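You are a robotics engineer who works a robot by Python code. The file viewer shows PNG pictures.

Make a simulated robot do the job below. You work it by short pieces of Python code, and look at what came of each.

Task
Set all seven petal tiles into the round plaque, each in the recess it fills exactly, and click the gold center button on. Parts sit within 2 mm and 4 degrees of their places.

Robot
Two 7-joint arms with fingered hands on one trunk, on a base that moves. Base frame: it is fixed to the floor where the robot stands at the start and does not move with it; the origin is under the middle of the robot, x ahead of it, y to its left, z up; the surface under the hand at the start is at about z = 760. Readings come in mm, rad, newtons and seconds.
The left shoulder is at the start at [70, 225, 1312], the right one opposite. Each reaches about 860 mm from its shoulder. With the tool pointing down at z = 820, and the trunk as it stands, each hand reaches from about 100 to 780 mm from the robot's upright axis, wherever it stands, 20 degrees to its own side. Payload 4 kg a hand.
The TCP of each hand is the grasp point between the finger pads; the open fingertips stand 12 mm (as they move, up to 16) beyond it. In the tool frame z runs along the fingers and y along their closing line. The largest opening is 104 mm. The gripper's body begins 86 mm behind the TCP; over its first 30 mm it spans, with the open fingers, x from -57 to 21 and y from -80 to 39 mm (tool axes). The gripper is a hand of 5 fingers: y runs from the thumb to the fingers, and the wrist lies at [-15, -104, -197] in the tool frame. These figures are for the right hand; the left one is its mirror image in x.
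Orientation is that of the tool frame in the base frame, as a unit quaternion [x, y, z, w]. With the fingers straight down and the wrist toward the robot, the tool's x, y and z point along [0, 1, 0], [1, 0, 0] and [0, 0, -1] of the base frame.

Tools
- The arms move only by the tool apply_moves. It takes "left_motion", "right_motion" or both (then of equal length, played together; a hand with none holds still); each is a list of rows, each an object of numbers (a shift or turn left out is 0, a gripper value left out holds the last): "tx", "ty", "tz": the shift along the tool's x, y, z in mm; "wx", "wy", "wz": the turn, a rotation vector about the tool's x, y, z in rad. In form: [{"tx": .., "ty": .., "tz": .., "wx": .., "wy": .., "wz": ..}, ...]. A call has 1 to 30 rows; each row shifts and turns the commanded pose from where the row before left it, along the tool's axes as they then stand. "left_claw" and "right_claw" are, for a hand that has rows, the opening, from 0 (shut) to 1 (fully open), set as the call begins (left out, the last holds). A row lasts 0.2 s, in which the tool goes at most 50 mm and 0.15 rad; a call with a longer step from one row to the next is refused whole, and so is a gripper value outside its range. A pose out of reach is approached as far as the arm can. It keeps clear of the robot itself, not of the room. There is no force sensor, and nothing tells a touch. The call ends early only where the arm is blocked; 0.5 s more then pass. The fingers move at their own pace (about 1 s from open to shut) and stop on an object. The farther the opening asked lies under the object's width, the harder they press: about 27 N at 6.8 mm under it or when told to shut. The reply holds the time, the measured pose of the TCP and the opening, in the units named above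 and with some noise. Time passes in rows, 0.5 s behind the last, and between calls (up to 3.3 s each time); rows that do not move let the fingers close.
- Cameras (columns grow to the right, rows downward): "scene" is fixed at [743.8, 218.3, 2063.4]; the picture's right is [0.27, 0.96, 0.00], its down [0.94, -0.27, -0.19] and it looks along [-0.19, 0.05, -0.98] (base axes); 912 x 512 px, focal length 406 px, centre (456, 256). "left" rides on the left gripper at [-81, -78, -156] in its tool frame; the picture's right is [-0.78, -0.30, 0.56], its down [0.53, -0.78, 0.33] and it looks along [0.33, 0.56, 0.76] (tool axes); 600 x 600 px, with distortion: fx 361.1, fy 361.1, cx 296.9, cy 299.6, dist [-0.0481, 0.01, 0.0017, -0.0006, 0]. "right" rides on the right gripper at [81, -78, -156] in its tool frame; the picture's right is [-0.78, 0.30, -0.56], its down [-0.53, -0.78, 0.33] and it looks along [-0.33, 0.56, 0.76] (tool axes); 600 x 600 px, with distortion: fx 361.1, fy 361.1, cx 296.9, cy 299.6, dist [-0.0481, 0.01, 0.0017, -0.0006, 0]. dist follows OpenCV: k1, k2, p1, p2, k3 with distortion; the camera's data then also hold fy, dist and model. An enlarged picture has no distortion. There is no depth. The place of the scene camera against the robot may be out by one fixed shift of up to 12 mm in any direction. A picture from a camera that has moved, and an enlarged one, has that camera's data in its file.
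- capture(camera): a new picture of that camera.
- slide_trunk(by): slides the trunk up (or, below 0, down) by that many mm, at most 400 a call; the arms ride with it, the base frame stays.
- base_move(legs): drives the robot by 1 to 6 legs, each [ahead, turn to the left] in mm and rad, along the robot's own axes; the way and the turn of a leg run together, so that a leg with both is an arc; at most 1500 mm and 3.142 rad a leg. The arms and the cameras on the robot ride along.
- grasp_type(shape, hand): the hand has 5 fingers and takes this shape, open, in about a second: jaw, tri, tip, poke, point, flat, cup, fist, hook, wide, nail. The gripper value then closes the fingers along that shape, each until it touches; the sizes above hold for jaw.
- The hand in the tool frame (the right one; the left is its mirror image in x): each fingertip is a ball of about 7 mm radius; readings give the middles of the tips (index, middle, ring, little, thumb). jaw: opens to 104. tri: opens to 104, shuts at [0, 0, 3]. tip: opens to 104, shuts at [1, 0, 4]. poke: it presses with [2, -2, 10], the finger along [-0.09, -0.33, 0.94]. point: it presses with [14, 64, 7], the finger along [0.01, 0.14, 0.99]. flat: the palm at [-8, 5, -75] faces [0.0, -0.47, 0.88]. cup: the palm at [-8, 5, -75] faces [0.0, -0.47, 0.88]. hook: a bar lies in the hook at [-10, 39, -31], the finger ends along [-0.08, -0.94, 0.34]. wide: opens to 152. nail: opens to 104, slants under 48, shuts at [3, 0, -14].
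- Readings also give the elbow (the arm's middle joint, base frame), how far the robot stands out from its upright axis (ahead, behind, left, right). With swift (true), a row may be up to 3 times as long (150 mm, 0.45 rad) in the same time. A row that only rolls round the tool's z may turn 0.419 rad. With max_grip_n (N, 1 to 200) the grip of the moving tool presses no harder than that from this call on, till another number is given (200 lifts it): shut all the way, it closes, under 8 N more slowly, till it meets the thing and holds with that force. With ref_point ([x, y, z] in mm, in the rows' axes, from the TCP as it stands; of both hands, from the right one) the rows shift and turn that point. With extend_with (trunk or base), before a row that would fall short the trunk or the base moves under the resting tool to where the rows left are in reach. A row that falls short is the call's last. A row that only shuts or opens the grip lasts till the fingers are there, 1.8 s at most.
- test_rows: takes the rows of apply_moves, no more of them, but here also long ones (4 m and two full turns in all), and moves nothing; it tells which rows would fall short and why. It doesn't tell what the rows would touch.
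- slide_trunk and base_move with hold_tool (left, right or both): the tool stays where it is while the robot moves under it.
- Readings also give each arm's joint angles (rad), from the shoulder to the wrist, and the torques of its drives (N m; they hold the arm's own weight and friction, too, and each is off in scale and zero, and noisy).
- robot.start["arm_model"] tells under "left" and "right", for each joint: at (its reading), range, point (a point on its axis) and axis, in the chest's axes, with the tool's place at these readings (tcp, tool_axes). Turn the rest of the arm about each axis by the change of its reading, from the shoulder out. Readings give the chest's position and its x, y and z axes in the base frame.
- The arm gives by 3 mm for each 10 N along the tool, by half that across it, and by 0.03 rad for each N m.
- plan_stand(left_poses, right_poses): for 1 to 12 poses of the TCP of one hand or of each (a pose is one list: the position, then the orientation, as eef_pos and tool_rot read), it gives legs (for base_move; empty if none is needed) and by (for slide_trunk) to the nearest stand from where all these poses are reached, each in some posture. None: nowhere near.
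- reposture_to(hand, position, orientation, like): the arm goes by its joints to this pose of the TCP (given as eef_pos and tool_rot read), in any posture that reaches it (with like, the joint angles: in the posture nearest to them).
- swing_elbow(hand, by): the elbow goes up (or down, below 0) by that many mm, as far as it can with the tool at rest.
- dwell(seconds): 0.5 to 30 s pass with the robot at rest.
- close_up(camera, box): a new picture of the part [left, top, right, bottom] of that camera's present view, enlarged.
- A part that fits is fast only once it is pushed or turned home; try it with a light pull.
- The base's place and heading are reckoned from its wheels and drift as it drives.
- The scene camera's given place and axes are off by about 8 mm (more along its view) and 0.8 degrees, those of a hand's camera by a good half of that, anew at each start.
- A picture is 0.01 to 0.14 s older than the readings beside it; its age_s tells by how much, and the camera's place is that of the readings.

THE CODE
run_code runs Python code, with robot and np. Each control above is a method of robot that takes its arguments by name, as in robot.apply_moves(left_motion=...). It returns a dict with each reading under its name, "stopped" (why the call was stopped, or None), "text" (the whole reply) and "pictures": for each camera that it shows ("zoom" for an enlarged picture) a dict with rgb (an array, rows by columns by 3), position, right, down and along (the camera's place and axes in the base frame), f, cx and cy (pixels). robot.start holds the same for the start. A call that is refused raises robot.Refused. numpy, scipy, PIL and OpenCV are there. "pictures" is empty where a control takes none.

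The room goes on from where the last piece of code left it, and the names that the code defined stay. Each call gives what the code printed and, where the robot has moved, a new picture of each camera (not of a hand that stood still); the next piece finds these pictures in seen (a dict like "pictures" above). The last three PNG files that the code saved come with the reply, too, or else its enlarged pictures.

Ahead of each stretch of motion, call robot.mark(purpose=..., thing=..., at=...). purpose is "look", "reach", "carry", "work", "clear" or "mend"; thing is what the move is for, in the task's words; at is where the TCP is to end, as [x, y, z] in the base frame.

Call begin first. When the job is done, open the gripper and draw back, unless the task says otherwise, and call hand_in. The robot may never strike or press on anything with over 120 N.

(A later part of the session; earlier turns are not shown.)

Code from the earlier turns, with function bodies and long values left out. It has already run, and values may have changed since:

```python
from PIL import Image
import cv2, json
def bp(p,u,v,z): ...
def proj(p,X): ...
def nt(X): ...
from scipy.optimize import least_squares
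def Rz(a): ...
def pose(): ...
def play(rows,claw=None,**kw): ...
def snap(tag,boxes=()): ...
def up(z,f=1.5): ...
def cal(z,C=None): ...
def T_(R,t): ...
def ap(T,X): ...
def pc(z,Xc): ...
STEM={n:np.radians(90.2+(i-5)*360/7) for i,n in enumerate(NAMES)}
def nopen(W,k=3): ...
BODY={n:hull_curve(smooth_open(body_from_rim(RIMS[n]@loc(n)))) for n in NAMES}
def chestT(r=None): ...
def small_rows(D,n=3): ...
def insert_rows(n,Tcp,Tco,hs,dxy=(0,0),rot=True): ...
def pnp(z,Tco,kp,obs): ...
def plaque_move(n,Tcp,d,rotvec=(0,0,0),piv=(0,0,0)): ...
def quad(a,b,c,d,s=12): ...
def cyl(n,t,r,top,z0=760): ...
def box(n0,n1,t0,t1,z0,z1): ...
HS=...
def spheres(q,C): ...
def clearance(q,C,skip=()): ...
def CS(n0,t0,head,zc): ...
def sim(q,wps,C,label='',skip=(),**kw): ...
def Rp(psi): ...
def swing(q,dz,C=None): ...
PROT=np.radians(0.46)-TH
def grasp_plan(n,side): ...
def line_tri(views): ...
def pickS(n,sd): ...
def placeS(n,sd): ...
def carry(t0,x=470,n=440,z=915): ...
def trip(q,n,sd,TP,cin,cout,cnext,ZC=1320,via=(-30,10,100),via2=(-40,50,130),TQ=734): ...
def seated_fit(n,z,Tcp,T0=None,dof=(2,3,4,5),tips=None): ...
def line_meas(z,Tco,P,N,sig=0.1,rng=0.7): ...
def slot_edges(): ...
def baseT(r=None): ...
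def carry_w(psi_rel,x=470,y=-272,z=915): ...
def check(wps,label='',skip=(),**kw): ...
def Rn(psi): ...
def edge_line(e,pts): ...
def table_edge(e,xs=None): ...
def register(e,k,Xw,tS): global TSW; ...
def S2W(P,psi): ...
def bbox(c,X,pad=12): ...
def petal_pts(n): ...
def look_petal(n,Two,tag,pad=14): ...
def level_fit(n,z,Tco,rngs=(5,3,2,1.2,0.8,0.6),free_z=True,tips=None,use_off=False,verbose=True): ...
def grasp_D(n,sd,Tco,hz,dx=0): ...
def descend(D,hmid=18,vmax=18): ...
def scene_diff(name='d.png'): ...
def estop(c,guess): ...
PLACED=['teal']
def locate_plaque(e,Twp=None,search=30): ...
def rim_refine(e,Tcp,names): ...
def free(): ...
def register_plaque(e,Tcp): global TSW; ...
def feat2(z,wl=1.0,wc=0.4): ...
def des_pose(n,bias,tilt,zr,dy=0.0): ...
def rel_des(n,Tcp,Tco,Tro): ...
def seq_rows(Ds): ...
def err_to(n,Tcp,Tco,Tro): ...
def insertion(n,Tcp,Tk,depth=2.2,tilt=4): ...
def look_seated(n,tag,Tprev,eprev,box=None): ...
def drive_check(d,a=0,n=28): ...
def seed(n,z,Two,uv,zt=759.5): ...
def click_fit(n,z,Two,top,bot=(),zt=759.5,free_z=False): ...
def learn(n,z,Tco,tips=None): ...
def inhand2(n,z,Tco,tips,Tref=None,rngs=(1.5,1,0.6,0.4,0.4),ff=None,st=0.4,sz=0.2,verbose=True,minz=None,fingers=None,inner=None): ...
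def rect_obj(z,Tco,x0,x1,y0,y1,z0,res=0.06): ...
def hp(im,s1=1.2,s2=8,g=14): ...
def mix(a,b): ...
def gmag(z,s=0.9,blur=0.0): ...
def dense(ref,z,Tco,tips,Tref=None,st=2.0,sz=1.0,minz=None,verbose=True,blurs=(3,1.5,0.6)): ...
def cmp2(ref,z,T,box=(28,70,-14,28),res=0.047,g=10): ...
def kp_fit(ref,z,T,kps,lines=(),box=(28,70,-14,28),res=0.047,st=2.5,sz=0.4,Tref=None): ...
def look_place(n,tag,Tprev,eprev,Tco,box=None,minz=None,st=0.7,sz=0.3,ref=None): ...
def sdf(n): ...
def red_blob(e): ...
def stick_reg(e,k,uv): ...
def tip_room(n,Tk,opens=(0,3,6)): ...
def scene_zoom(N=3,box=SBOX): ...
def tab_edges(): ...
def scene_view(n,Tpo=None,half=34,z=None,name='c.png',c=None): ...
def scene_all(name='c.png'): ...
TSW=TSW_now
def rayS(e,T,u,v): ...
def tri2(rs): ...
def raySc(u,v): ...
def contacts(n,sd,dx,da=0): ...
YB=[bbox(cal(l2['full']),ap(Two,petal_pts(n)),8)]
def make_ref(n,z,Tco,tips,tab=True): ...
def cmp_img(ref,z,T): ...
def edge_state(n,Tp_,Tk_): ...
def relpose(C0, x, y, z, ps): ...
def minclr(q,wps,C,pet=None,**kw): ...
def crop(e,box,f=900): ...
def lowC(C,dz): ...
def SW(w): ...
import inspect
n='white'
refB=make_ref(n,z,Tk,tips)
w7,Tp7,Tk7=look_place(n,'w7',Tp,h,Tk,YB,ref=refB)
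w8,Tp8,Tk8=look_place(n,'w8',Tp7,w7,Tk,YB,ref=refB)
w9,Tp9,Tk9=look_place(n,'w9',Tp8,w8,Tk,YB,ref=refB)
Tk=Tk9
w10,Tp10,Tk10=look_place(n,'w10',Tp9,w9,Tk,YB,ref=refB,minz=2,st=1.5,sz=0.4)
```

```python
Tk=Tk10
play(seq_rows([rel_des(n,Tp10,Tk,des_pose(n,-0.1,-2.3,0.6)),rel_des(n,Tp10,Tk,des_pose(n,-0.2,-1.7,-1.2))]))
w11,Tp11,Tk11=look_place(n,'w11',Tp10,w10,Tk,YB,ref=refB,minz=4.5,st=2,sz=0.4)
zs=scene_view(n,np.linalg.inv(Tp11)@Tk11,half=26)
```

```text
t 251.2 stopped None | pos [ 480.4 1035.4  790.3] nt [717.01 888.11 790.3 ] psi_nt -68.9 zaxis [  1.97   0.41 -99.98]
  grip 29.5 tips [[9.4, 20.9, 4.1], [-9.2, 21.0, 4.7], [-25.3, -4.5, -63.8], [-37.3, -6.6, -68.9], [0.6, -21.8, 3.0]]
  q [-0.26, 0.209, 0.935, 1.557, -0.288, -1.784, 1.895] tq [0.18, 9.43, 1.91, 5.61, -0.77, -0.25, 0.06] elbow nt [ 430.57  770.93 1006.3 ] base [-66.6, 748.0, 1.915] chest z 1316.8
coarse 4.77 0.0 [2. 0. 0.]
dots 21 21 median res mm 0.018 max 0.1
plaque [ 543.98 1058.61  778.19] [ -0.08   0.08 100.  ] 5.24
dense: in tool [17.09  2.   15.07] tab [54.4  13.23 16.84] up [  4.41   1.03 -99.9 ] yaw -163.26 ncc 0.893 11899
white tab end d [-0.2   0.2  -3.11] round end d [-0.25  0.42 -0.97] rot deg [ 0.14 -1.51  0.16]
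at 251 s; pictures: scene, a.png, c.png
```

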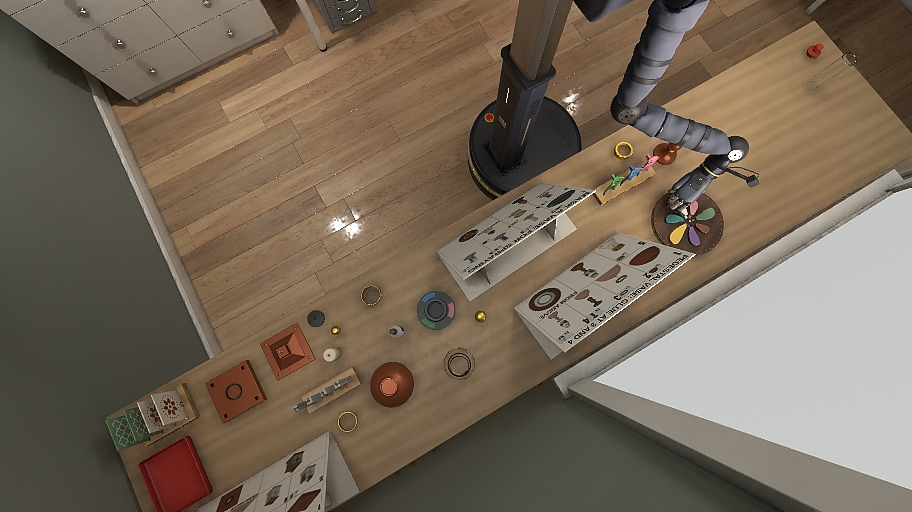

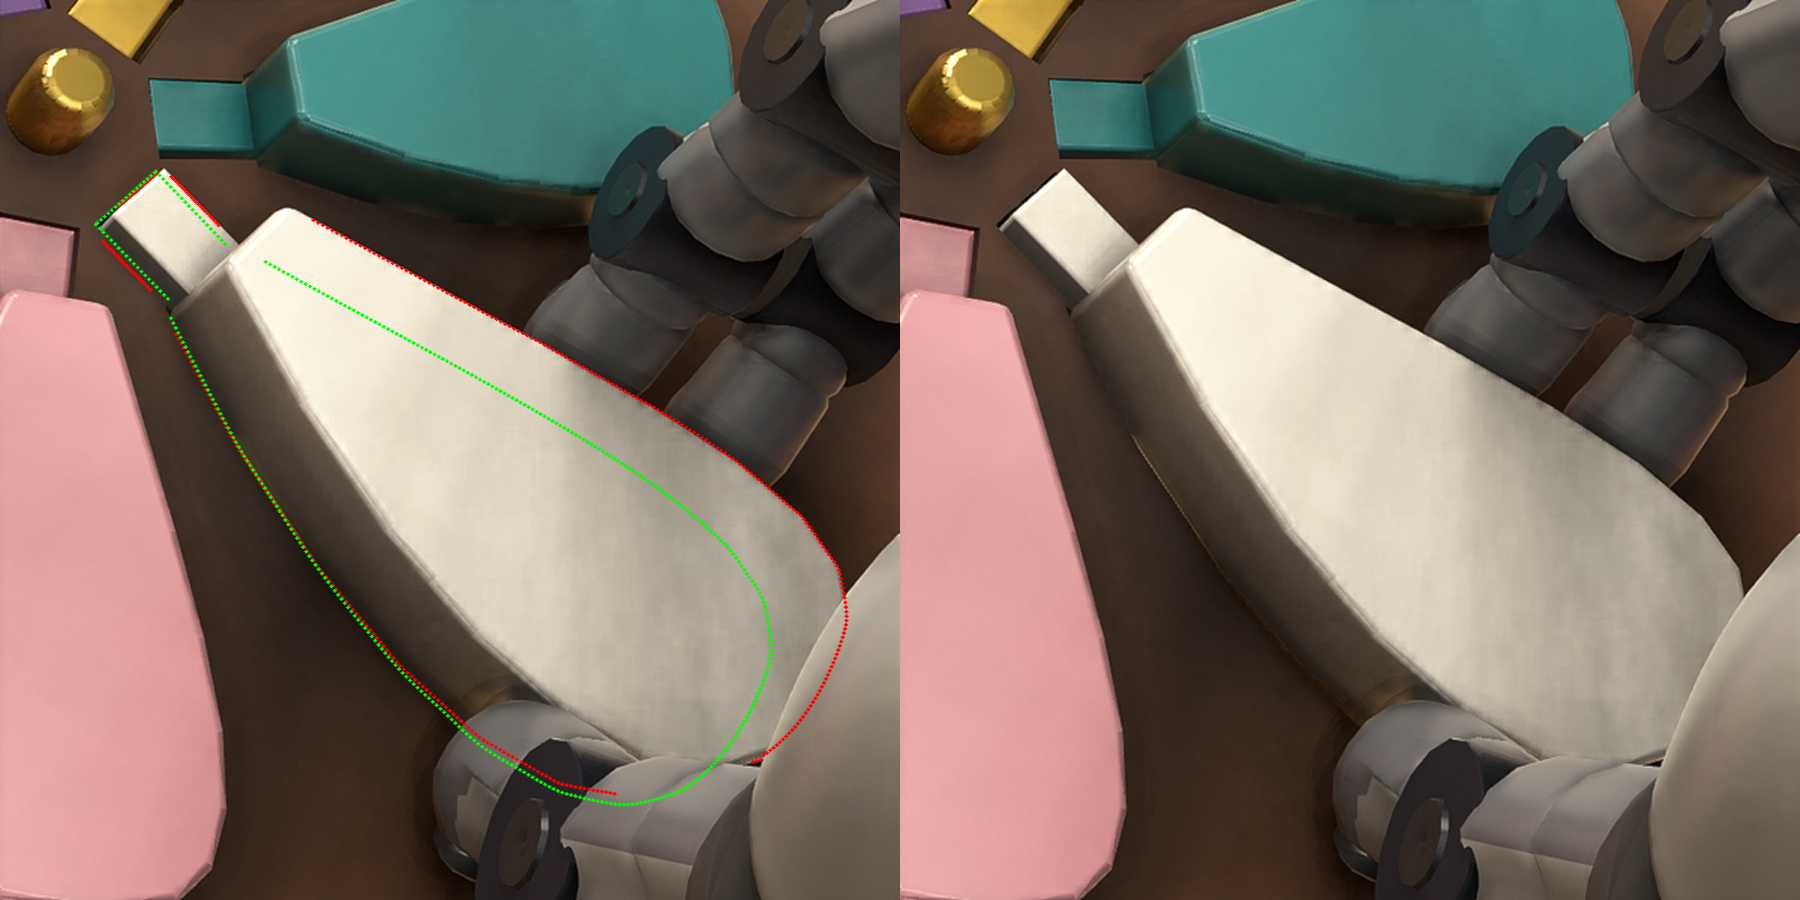

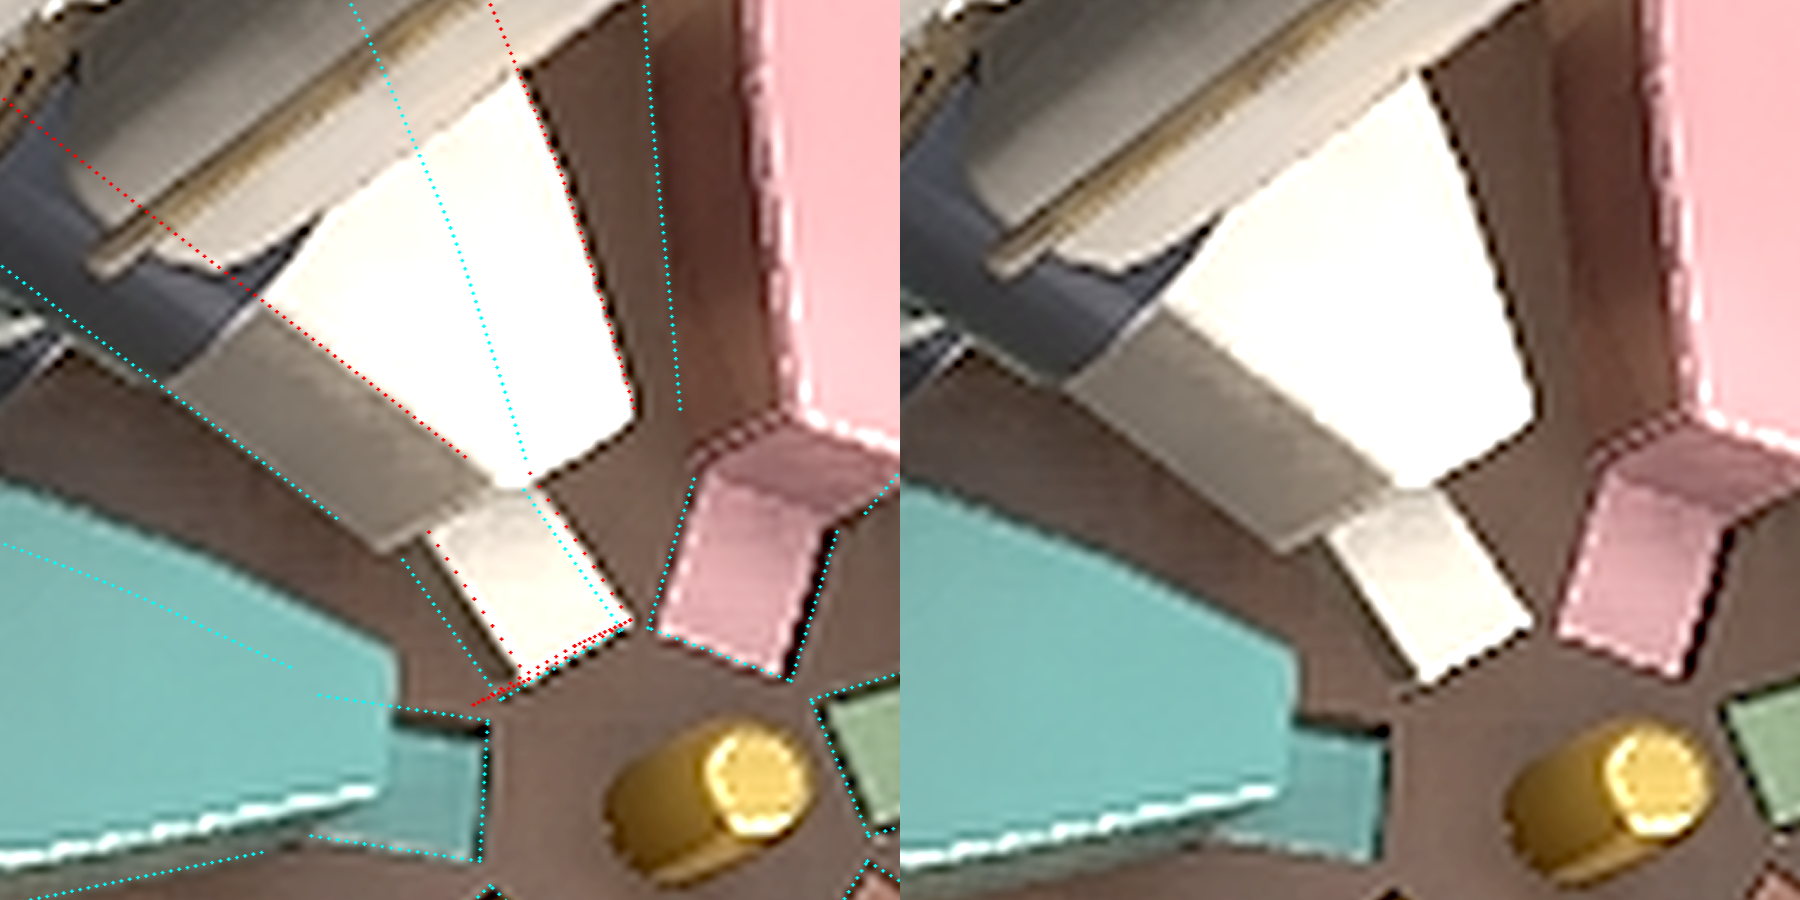

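```python
play(seq_rows([plaque_move(n,Tp11,[0,-0.1,-0.9])]))
p,R=pose()
robot.mark(purpose='clear',thing='white petal tile',at=[float(v) for v in p+[0,0,46]])
play([dict()],claw=37.5/104)
w12,Tp12=look_seated(n,'w12',Tp11,w11,YB)
zs=scene_view(n,T_(Rz(STEM[n]),[0,0,-5.9]),half=26)
```

```text
t 251.7 stopped None | pos [ 480.6 1035.5  790. ] nt [717.22 888.16 790.  ] psi_nt -69.0 zaxis [  2.1    0.66 -99.98]
  grip 29.4 tips [[9.4, 20.9, 4.1], [-9.2, 21.0, 4.7], [-25.3, -4.5, -63.8], [-37.3, -6.6, -68.9], [0.6, -21.8, 3.0]]
  q [-0.258, 0.209, 0.935, 1.555, -0.29, -1.782, 1.897] tq [0.64, 7.26, 1.16, 5.11, -0.44, -0.23, 0.09] elbow nt [ 430.93  773.63 1005.9 ] base [-66.6, 748.0, 1.915] chest z 1316.8
t 253.0 stopped None | pos [ 479.2 1035.9  789.8] nt [715.96 888.89 789.8 ] psi_nt -69.0 zaxis [  2.04   0.85 -99.98]
  grip 37.4 tips [[9.0, 24.9, 4.3], [-8.6, 25.7, 4.1], [-25.3, -4.5, -63.8], [-37.3, -6.6, -68.9], [0.8, -25.7, 3.0]]
  q [-0.258, 0.209, 0.935, 1.557, -0.288, -1.784, 1.897] tq [-0.66, 7.46, 1.26, 4.98, -0.48, -0.29, 0.0] elbow nt [ 429.48  769.87 1003.5 ] base [-66.6, 748.0, 1.915] chest z 1316.8
coarse 4.58 0.0 [-1.  1. -0.]
dots 20 20 median res mm 0.013 max 0.78
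plaque [ 542.87 1059.33  778.34] [  0.09   0.16 100.  ] 5.22
white tab end d [ 0.05  0.25 -6.  ] round end d [ 0.09 -0.1  -6.  ] rot deg [ 0.    0.   -0.25]
at 253 s; pictures: scene, right, a.png, c.png
```

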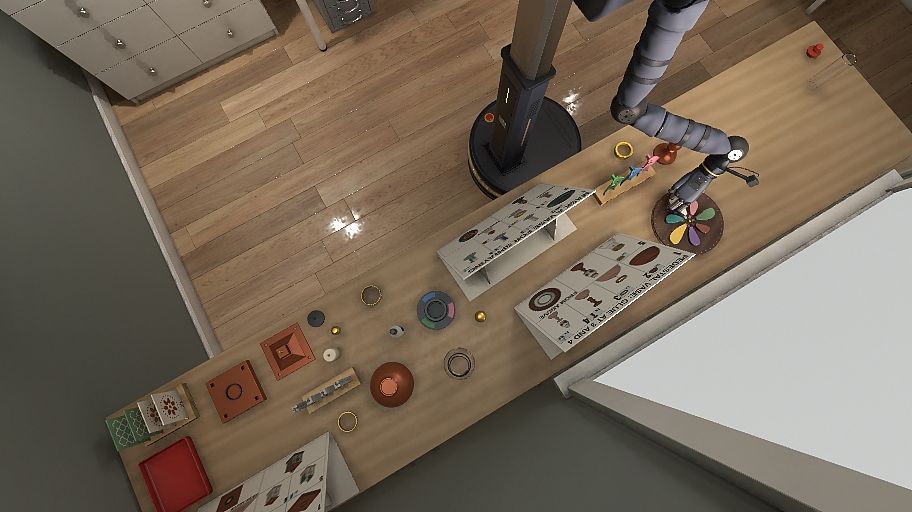

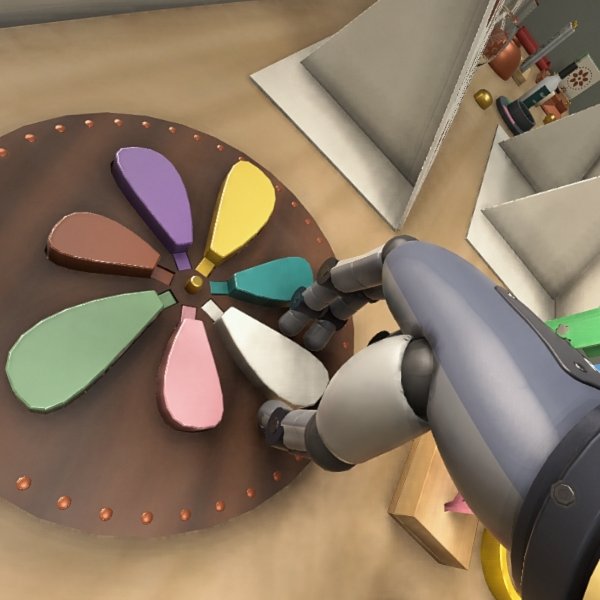

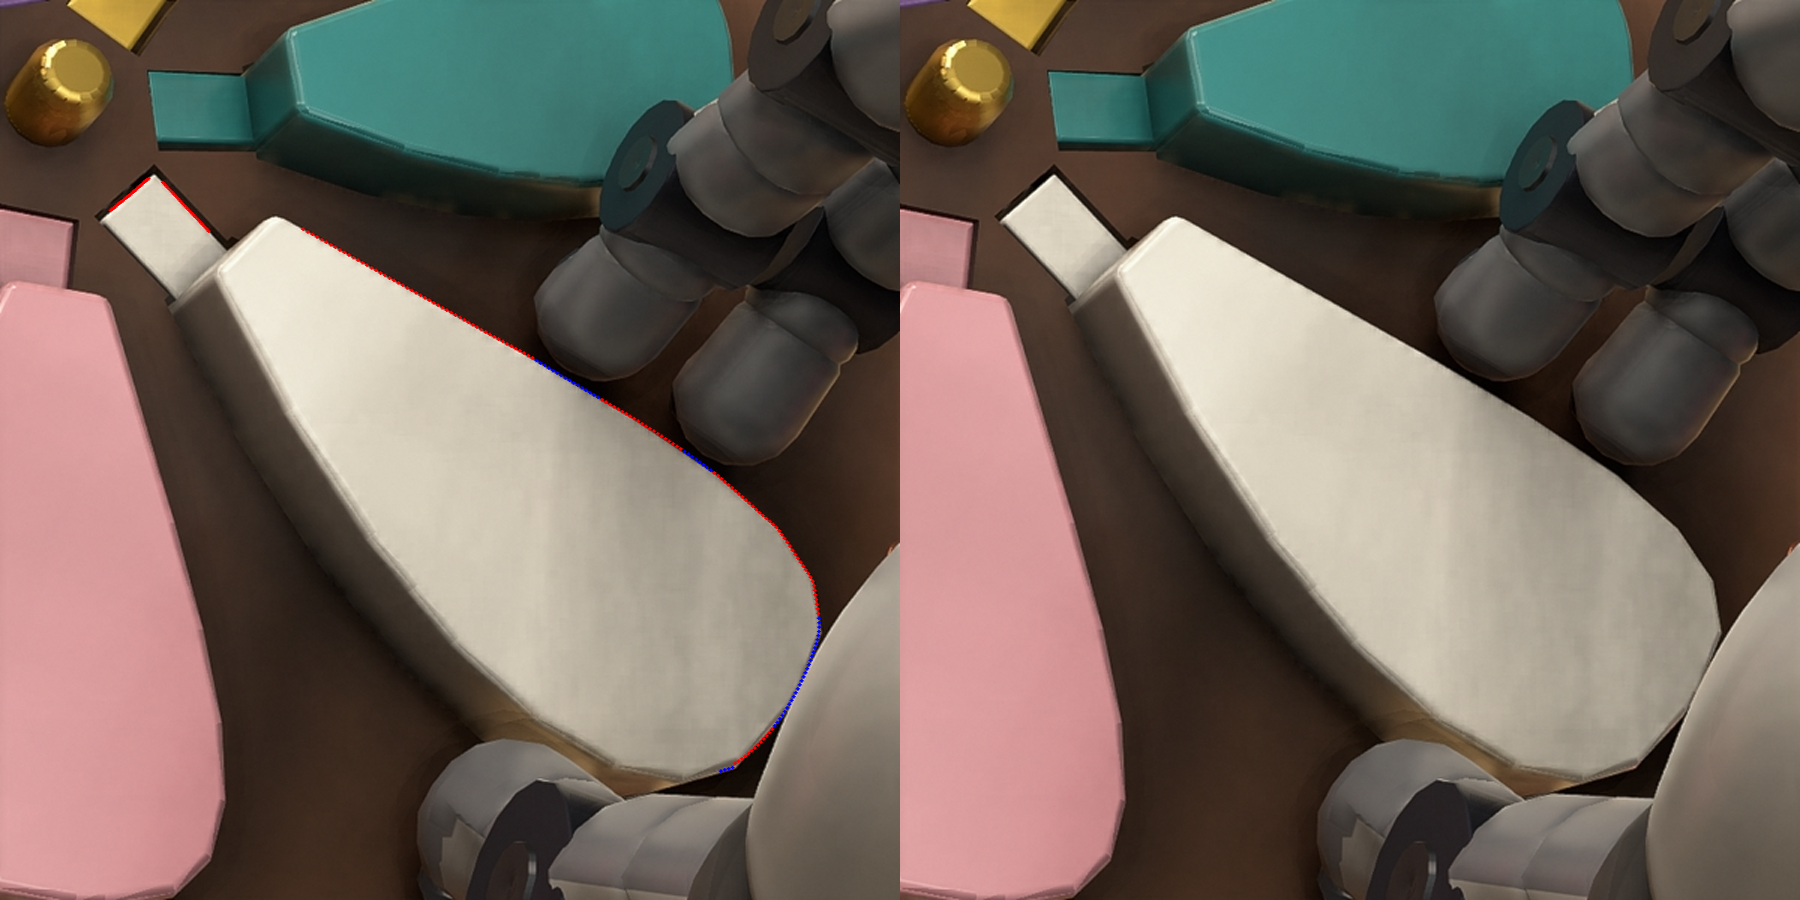

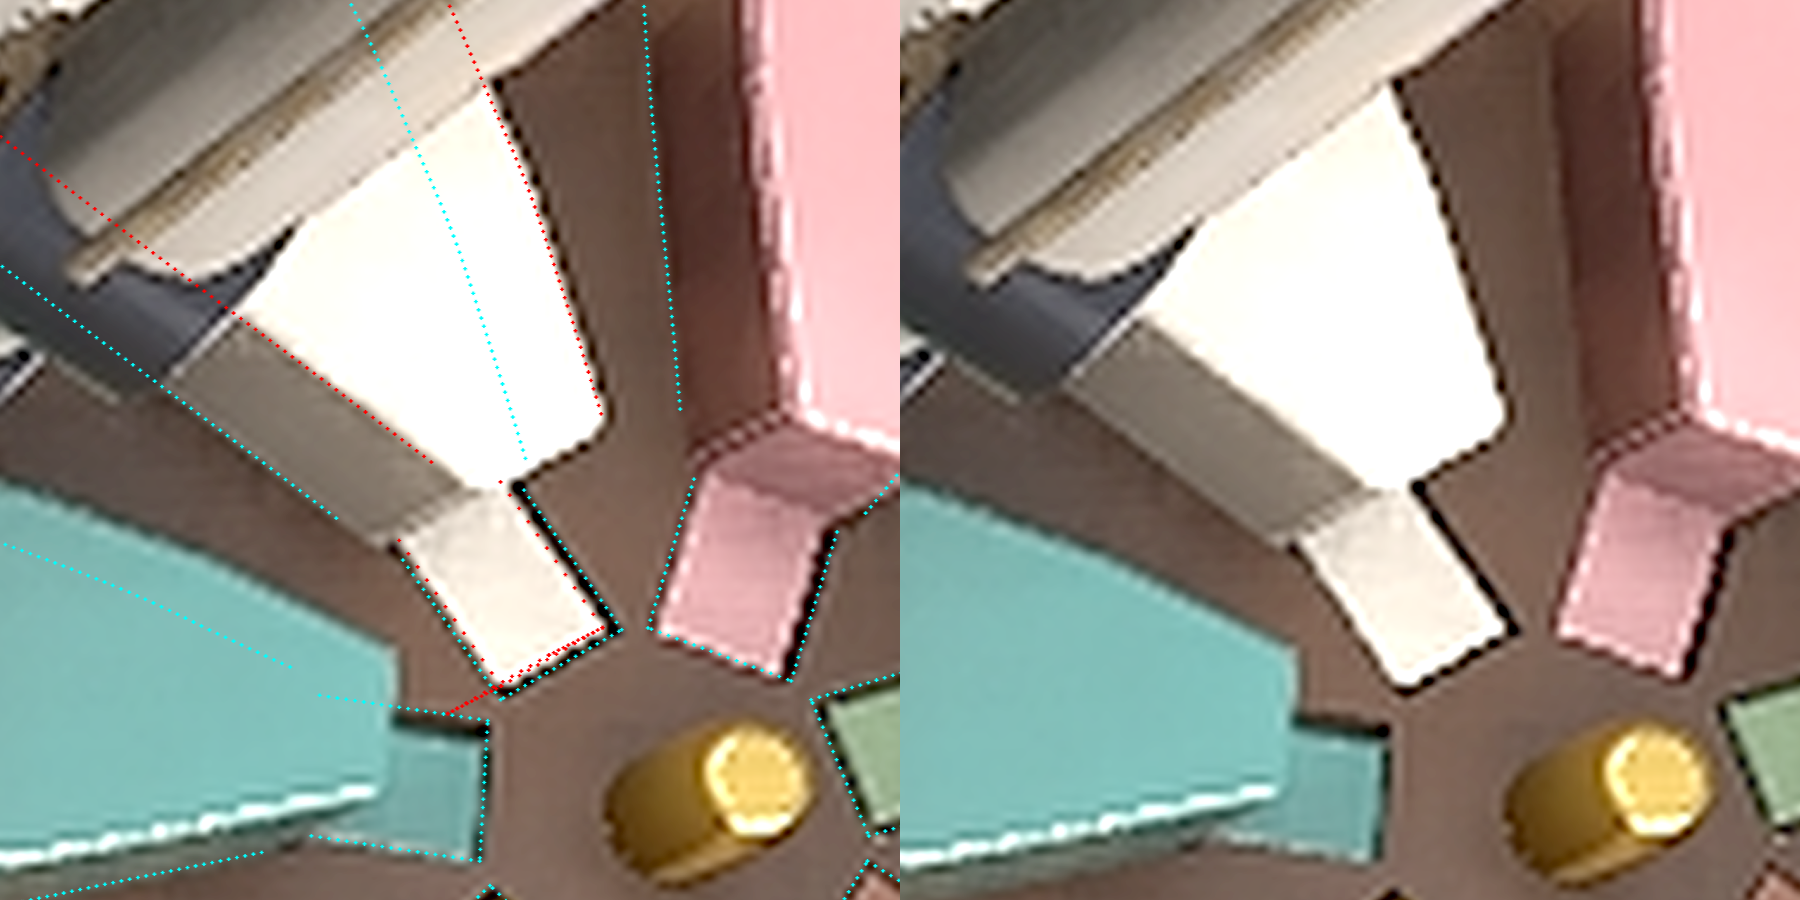

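```python
PLACED.append('white')
bz2=robot.close_up(camera='right',box=[460,75,508,123])['pictures']['zoom']
sz=robot.close_up(camera='scene',box=[440,293,522,339])['pictures']['zoom']
print({k:(v if k!='rgb' else v.shape) for k,v in bz2.items()})
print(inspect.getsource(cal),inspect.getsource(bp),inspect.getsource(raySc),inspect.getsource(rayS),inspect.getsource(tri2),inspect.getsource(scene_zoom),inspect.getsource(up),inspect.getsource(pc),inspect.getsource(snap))
Image.fromarray(up(bz2)).save('a.png');Image.fromarray(cv2.resize(sz['rgb'],None,fx=2,fy=2,interpolation=cv2.INTER_CUBIC)).save('b.png')
s2=robot.close_up(camera='scene',box=[360,230,600,365])['pictures']['zoom'];Image.fromarray(cv2.resize(s2['rgb'],None,fx=2,fy=2,interpolation=cv2.INTER_CUBIC)).save('c.png')
```

```text
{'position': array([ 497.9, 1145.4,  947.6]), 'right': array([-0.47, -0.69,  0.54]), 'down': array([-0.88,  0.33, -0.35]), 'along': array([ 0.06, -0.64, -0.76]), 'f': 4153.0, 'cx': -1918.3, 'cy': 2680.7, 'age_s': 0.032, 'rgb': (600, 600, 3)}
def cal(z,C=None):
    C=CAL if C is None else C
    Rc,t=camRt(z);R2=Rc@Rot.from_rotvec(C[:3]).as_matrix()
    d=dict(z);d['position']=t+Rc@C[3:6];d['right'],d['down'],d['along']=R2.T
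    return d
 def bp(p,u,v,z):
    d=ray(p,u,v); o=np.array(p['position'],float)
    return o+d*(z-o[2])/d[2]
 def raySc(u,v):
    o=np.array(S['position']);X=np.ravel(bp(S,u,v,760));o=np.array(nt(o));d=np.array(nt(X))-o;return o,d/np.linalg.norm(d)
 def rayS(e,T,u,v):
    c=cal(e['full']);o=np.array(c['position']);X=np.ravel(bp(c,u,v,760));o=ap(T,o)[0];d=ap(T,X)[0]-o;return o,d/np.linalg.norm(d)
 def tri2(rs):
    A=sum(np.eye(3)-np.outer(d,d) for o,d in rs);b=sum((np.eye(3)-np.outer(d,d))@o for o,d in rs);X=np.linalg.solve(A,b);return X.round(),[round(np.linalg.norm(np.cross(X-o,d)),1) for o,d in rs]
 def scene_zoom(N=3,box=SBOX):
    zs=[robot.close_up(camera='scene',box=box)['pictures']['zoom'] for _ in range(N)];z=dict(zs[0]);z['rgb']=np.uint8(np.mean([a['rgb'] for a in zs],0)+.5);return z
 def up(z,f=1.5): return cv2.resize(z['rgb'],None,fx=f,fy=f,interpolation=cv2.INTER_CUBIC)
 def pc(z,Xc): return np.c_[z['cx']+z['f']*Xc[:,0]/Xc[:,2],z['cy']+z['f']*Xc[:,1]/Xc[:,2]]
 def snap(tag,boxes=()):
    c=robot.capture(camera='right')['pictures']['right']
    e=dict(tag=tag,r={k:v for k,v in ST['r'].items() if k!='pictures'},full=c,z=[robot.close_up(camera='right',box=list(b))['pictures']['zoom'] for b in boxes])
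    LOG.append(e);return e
at 253 s; pictures: a.png, b.png, c.png
```

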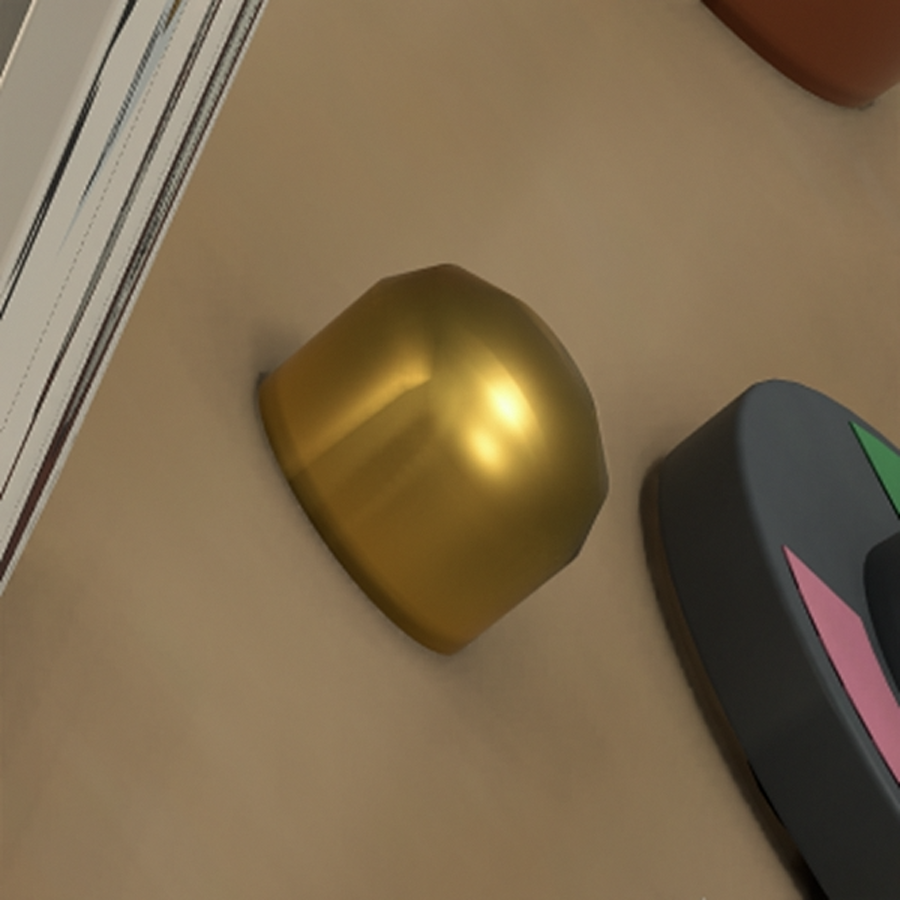

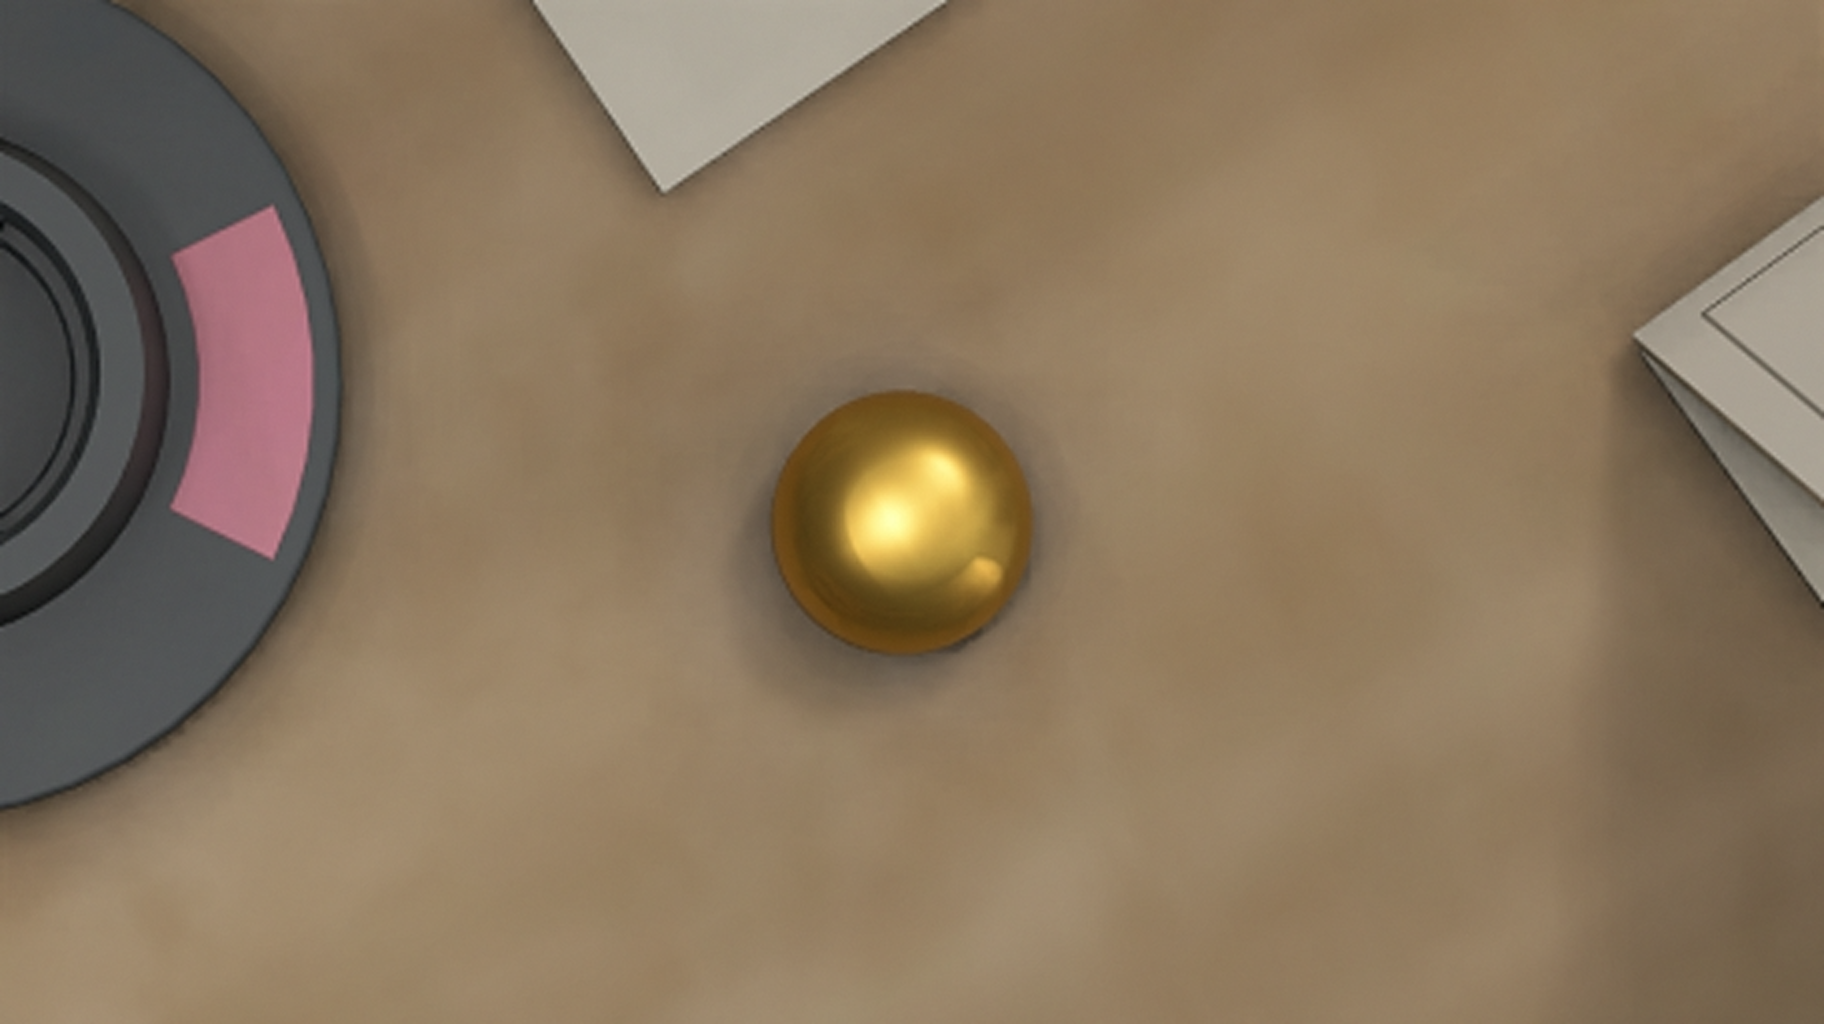

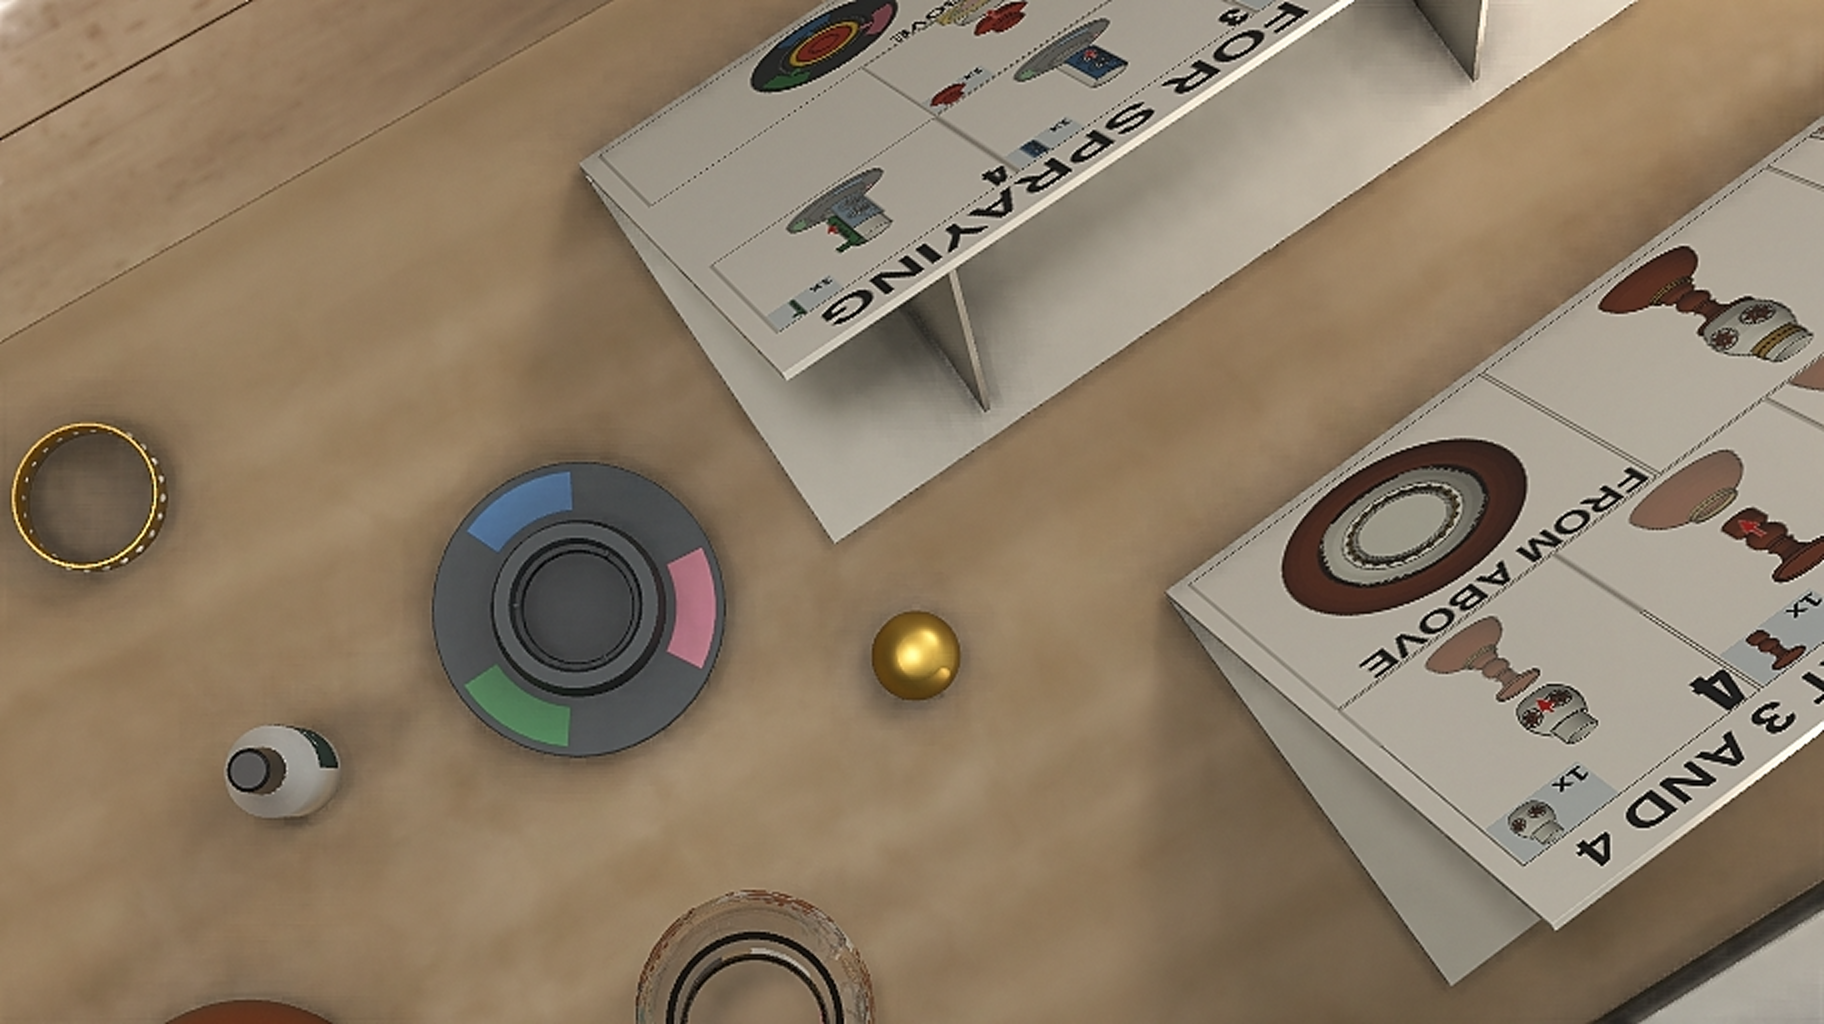

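```python
Xs=np.ravel(bp(sz,902/2,522/2,778));dist=(Xs-np.array(sz['position']))@np.array(sz['along'])
print('scene centre',Xs,nt(Xs),'R',(1032-772)/4*dist/sz['f'],(655-391)/4*dist/sz['f'])
# silhouette points clicked in the 900 px picture of bz2
sil=np.array([(263,385),(300,351),(340,316),(382,280),(412,271),(445,263),(490,283),(520,300),(555,340),(590,392),(602,440),(608,485),(594,522),(577,558),(540,586),(500,618),(455,653),(440,655),(420,645),(380,605),(340,556),(300,494),(275,448),(260,405)])/1.5
c2=cal(bz2);o=np.array(c2['position'])
def lathe(prof,nang=96):
    a=np.linspace(0,2*np.pi,nang,endpoint=False)
    return np.vstack([np.c_[r_*np.cos(a),r_*np.sin(a),0*a+h_] for r_,h_ in prof])
from scipy.spatial import ConvexHull
def sil_res(uv,pts):
    H=ConvexHull(uv);return (pts@H.equations[:,:2].T+H.equations[:,2]).max(1)
def prof_of(x): return [(x[0]-0.5,0),(x[0],0.5),(x[0],x[1]),(x[2],x[3]),(x[4],x[5]),(0.01,x[6])]
X0=np.ravel(bp(c2,350/1.5,520/1.5,760));print(X0,ap(TSW,X0))
ray0=(X0-o)/np.linalg.norm(X0-o)
def f(x):
    C=o+x[7]*ray0+[x[8],x[9],0]*np.array([1,1,0]) if False else np.array([x[7],x[8],x[9]])
    uv=proj(c2,lathe(prof_of(x))+C);return np.r_[sil_res(uv,sil),(x[0]-18.5)*20,(np.linalg.norm(C-o)-790)*0.002]
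s=least_squares(f,[18.5,17,15.5,22,8,25.5,27,*X0],x_scale=[1]*7+[5,5,5]);print(s.x.round(2),np.abs(s.fun).max(),ap(TSW,s.x[7:]))
im=up(bz2).copy();uv=proj(c2,lathe(prof_of(s.x))+s.x[7:])*1.5
for a in uv: cv2.circle(im,(int(a[0]),int(a[1])),1,(255,0,0),-1)
Image.fromarray(im).save('a.png')
```

```text
scene centre [705.06 309.27 778.  ] [758.99 129.18 778.  ] R 18.30841731075152 18.590085269378466
[709.02 347.66 760.  ] [[760.01 151.82 760.  ]]
[ 18.5   13.37  15.68  18.29   9.78  21.1   22.91 715.43 321.21 754.98] 2.7243605333821392 [[757.55 124.71 754.98]]
at 253 s; pictures: a.png
```

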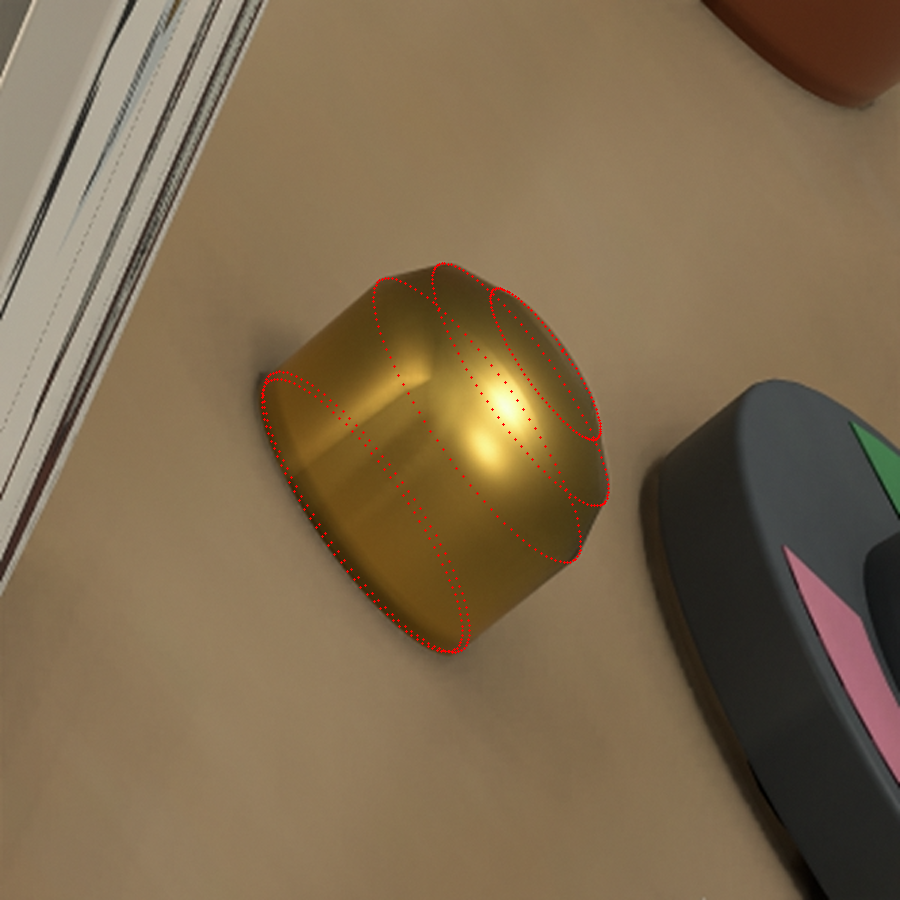

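```python
BPROF=prof_of(s.x)
print(HS)
p,R=pose()
wret=[(p+[0,0,46],R),S2W([805,1000,865],-55),S2W([700,1110,885],-15),carry_w(-55,490,-255,900)]
qc=check(wret,'retreat')
BT=np.array([758,127,777.]);off=np.linalg.inv(baseT())@chestT()
for t0 in (-300,-360,-420):
  for ps_ in (50,60,70,80,90):
    C=T_(Rz(np.radians(90.5)),[170,t0,0])@off
    q1=sim(qc,[([520,20,905],Rp(40)),([690,10,900],Rp(ps_)),(BT+[0,-10,60],Rp(ps_)),(BT,Rp(ps_))],C,f't0 {t0} psi {ps_}')
```

```text
[[ -15. -104. -197.   45.]
 [ -15.  -70. -150.   42.]
 [ -15.  -35. -108.   46.]
 [ -15.    0.  -72.   42.]
 [   0.   32.  -38.   21.]
 [   2.  -42.  -42.   19.]
 [   0.  -32.  -15.   12.]
 [  81.  -78. -156.   27.]
 [  45.  -85. -165.   18.]
 [   0.   24.    2.   15.]
 [   0.  -24.    2.    9.]
 [  25.    0.    8.   12.]]
retreat        rows 20 q [ 0.18  0.21 -0.36  1.86 -0.36 -1.76  1.2 ] err 0.0 marg j6 0.09 elbow [ 447.  932. 1002.] [(51, 'stencils', 'hand'), (69, 'stick', 'fore'), (163, 'board2', 'hand')]
t0 -300 psi 50 rows 16 q [-0.16  0.8  -0.01  1.33  0.37 -0.72  0.8 ] err 0.0 marg j4 0.17 elbow [ 638. -245. 1087.] [(-9, 'board1', 'cam'), (42, 'disc', 'hand'), (44, 'vase', 'hand')]
t0 -300 psi 60 rows 16 q [-0.17  0.91 -0.11  1.3   0.56 -0.57  0.64] err 0.0 marg j4 0.17 elbow [ 659. -243. 1111.] [(9, 'board1', 'cam'), (38, 'vase', 'hand'), (42, 'disc', 'hand')]
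t0 -300 psi 70 rows 16 q [-0.13  1.03 -0.3   1.25  0.82 -0.41  0.45] err 0.0 marg j1 0.16 elbow [ 680. -232. 1141.] [(26, 'board1', 'cam'), (33, 'vase', 'hand'), (43, 'disc', 'hand')]
t0 -300 psi 80 rows 17 q [ 0.02  1.16 -0.63  1.19  1.3  -0.24  0.05] err 0.0 marg j1 0.01 elbow [ 698. -209. 1175.] [(25, 'vase', 'wrist'), (45, 'board1', 'cam'), (45, 'disc', 'hand')]
t0 -300 psi 90 rows 19 q [-0.91  1.57 -0.01  1.54  1.85  0.02 -0.28] err 94.6 marg j1 0.00 elbow [ 730. -217. 1300.] [(35, 'vase', 'hand'), (51, 'board1', 'hand'), (58, 'disc', 'tips')]
t0 -360 psi 50 rows 15 q [ 0.09  0.7  -0.03  1.13  0.35 -0.75  0.64] err 0.0 marg j6 0.25 elbow [ 613. -245. 1068.] [(-9, 'board1', 'cam'), (42, 'disc', 'hand'), (44, 'vase', 'hand')]
t0 -360 psi 60 rows 15 q [ 0.09  0.77 -0.1   1.1   0.57 -0.65  0.42] err 0.0 marg j6 0.25 elbow [ 629. -248. 1082.] [(9, 'board1', 'cam'), (38, 'vase', 'hand'), (42, 'disc', 'hand')]
t0 -360 psi 70 rows 15 q [ 0.1   0.85 -0.2   1.06  0.85 -0.55  0.14] err 0.0 marg j6 0.25 elbow [ 645. -246. 1099.] [(26, 'board1', 'cam'), (33, 'vase', 'hand'), (43, 'disc', 'hand')]
t0 -360 psi 80 rows 16 q [ 0.15  0.9  -0.3   0.99  1.2  -0.51 -0.25] err 0.0 marg j6 0.25 elbow [ 654. -238. 1111.] [(25, 'vase', 'wrist'), (45, 'board1', 'cam'), (45, 'disc', 'hand')]
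t0 -360 psi 90 rows 18 q [ 0.2   0.9  -0.32  0.89  1.49 -0.57 -0.68] err 0.0 marg j6 0.25 elbow [ 654. -228. 1114.] [(17, 'vase', 'wrist'), (49, 'disc', 'hand'), (51, 'board1', 'hand')]
t0 -420 psi 50 rows 14 q [ 0.36  0.62 -0.07  0.86  0.31 -0.71  0.53] err 0.0 marg j6 0.25 elbow [ 590. -236. 1072.] [(-9, 'board1', 'cam'), (42, 'disc', 'hand'), (44, 'vase', 'hand')]
t0 -420 psi 60 rows 14 q [ 0.36  0.67 -0.12  0.83  0.54 -0.64  0.25] err 0.0 marg j6 0.25 elbow [ 602. -239. 1080.] [(9, 'board1', 'cam'), (38, 'vase', 'hand'), (42, 'disc', 'hand')]
t0 -420 psi 70 rows 14 q [ 0.38  0.71 -0.18  0.77  0.83 -0.59 -0.09] err 0.0 marg j6 0.25 elbow [ 611. -236. 1089.] [(26, 'board1', 'cam'), (33, 'vase', 'hand'), (43, 'disc', 'hand')]
t0 -420 psi 80 rows 15 q [ 0.43  0.72 -0.21  0.68  1.11 -0.6  -0.48] err 0.0 marg j6 0.26 elbow [ 615. -227. 1098.] [(25, 'vase', 'wrist'), (45, 'board1', 'cam'), (45, 'disc', 'hand')]
t0 -420 psi 90 rows 17 q [ 0.51  0.72 -0.21  0.53  1.33 -0.67 -0.89] err 0.0 marg j6 0.25 elbow [ 613. -208. 1107.] [(17, 'vase', 'wrist'), (49, 'disc', 'hand'), (50, 'board1', 'hand')]
at 253 s; pictures: none, as the robot has not moved
```

```python
print({m:round(np.degrees(STEM[m]+PROT)%360,1) for m in STEM})
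def body_poly(m):
    B=BODY[m];Bp=B-0.75*nopen(B);Bp=np.vstack([[[20.9,np.sign(Bp[0,1])*4.6]],Bp,[[20.9,np.sign(Bp[-1,1])*4.6]]]);return Bp@Rz(STEM[m]+PROT)[:2,:2].T
def pdist(P,x):
    return -cv2.pointPolygonTest(np.float32(P*100).reshape(-1,1,2),(float(x[0]*100),float(x[1]*100)),True)/100
POLY={m:body_poly(m) for m in BODY}
def btn_room(psi,hz,Rb=18.5,op=0):
    out=[];rc=Rb+7
    for x,sg,zz in ((9.2,1,4.3),(-9.2,1,4.5),(0,-1,2.9)):
        y=sg*(np.sqrt(rc**2-x*x)+op);best=99
        for dy,dz,r_ in ((0,0,7.0),(sg*3.5,-5,7.3),(sg*7,-10,9)):
            X=Rp(psi)@np.array([x,y+dy,zz+dz])+[0,0,hz]
            for m in POLY: best=min(best,np.hypot(max(pdist(POLY[m],X[:2]),0),max(X[2]-9.4,0))-r_)
        out.append(round(best,1))
    return out
for hz in (16.5,18):
    res=[(min(btn_room(ps_,hz)),ps_) for ps_ in range(-110,70,2)]
    print(hz,[(ps_,btn_room(ps_,hz),btn_room(ps_,hz,op=4)) for i,(v,ps_) in enumerate(res) if 0<i<len(res)-1 and v>=res[i-1][0] and v>=res[i+1][0] and v>min(a[0] for a in res)+1])
```

```text
{'white': np.float64(179.5), 'teal': np.float64(230.9), 'yellow': np.float64(282.3), 'purple': np.float64(333.8), 'brown': np.float64(25.2), 'green': np.float64(76.6), 'pink': np.float64(128.1)}
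16.5 [(-78, [np.float64(-2.5), np.float64(-2.4), np.float64(-0.1)], [np.float64(-3.4), np.float64(-3.3), np.float64(0.2)]), (-26, [np.float64(-2.4), np.float64(-2.6), np.float64(-0.0)], [np.float64(-3.4), np.float64(-3.6), np.float64(0.4)]), (26, [np.float64(-2.2), np.float64(-2.8), np.float64(-0.3)], [np.float64(-3.2), np.float64(-3.8), np.float64(0.0)])]
18 [(-78, [np.float64(-1.4), np.float64(-1.4), np.float64(0.9)], [np.float64(-2.2), np.float64(-2.2), np.float64(1.2)]), (-26, [np.float64(-1.3), np.float64(-1.6), np.float64(1.0)], [np.float64(-2.1), np.float64(-2.3), np.float64(1.3)]), (24, [np.float64(-1.8), np.float64(-1.2), np.float64(0.7)], [np.float64(-2.5), np.float64(-2.0), np.float64(1.0)]), (26, [np.float64(-1.2), np.float64(-1.8), np.float64(0.7)], [np.float64(-2.0), np.float64(-2.5), np.float64(1.0)])]
at 253 s; pictures: none, as the robot has not moved
```

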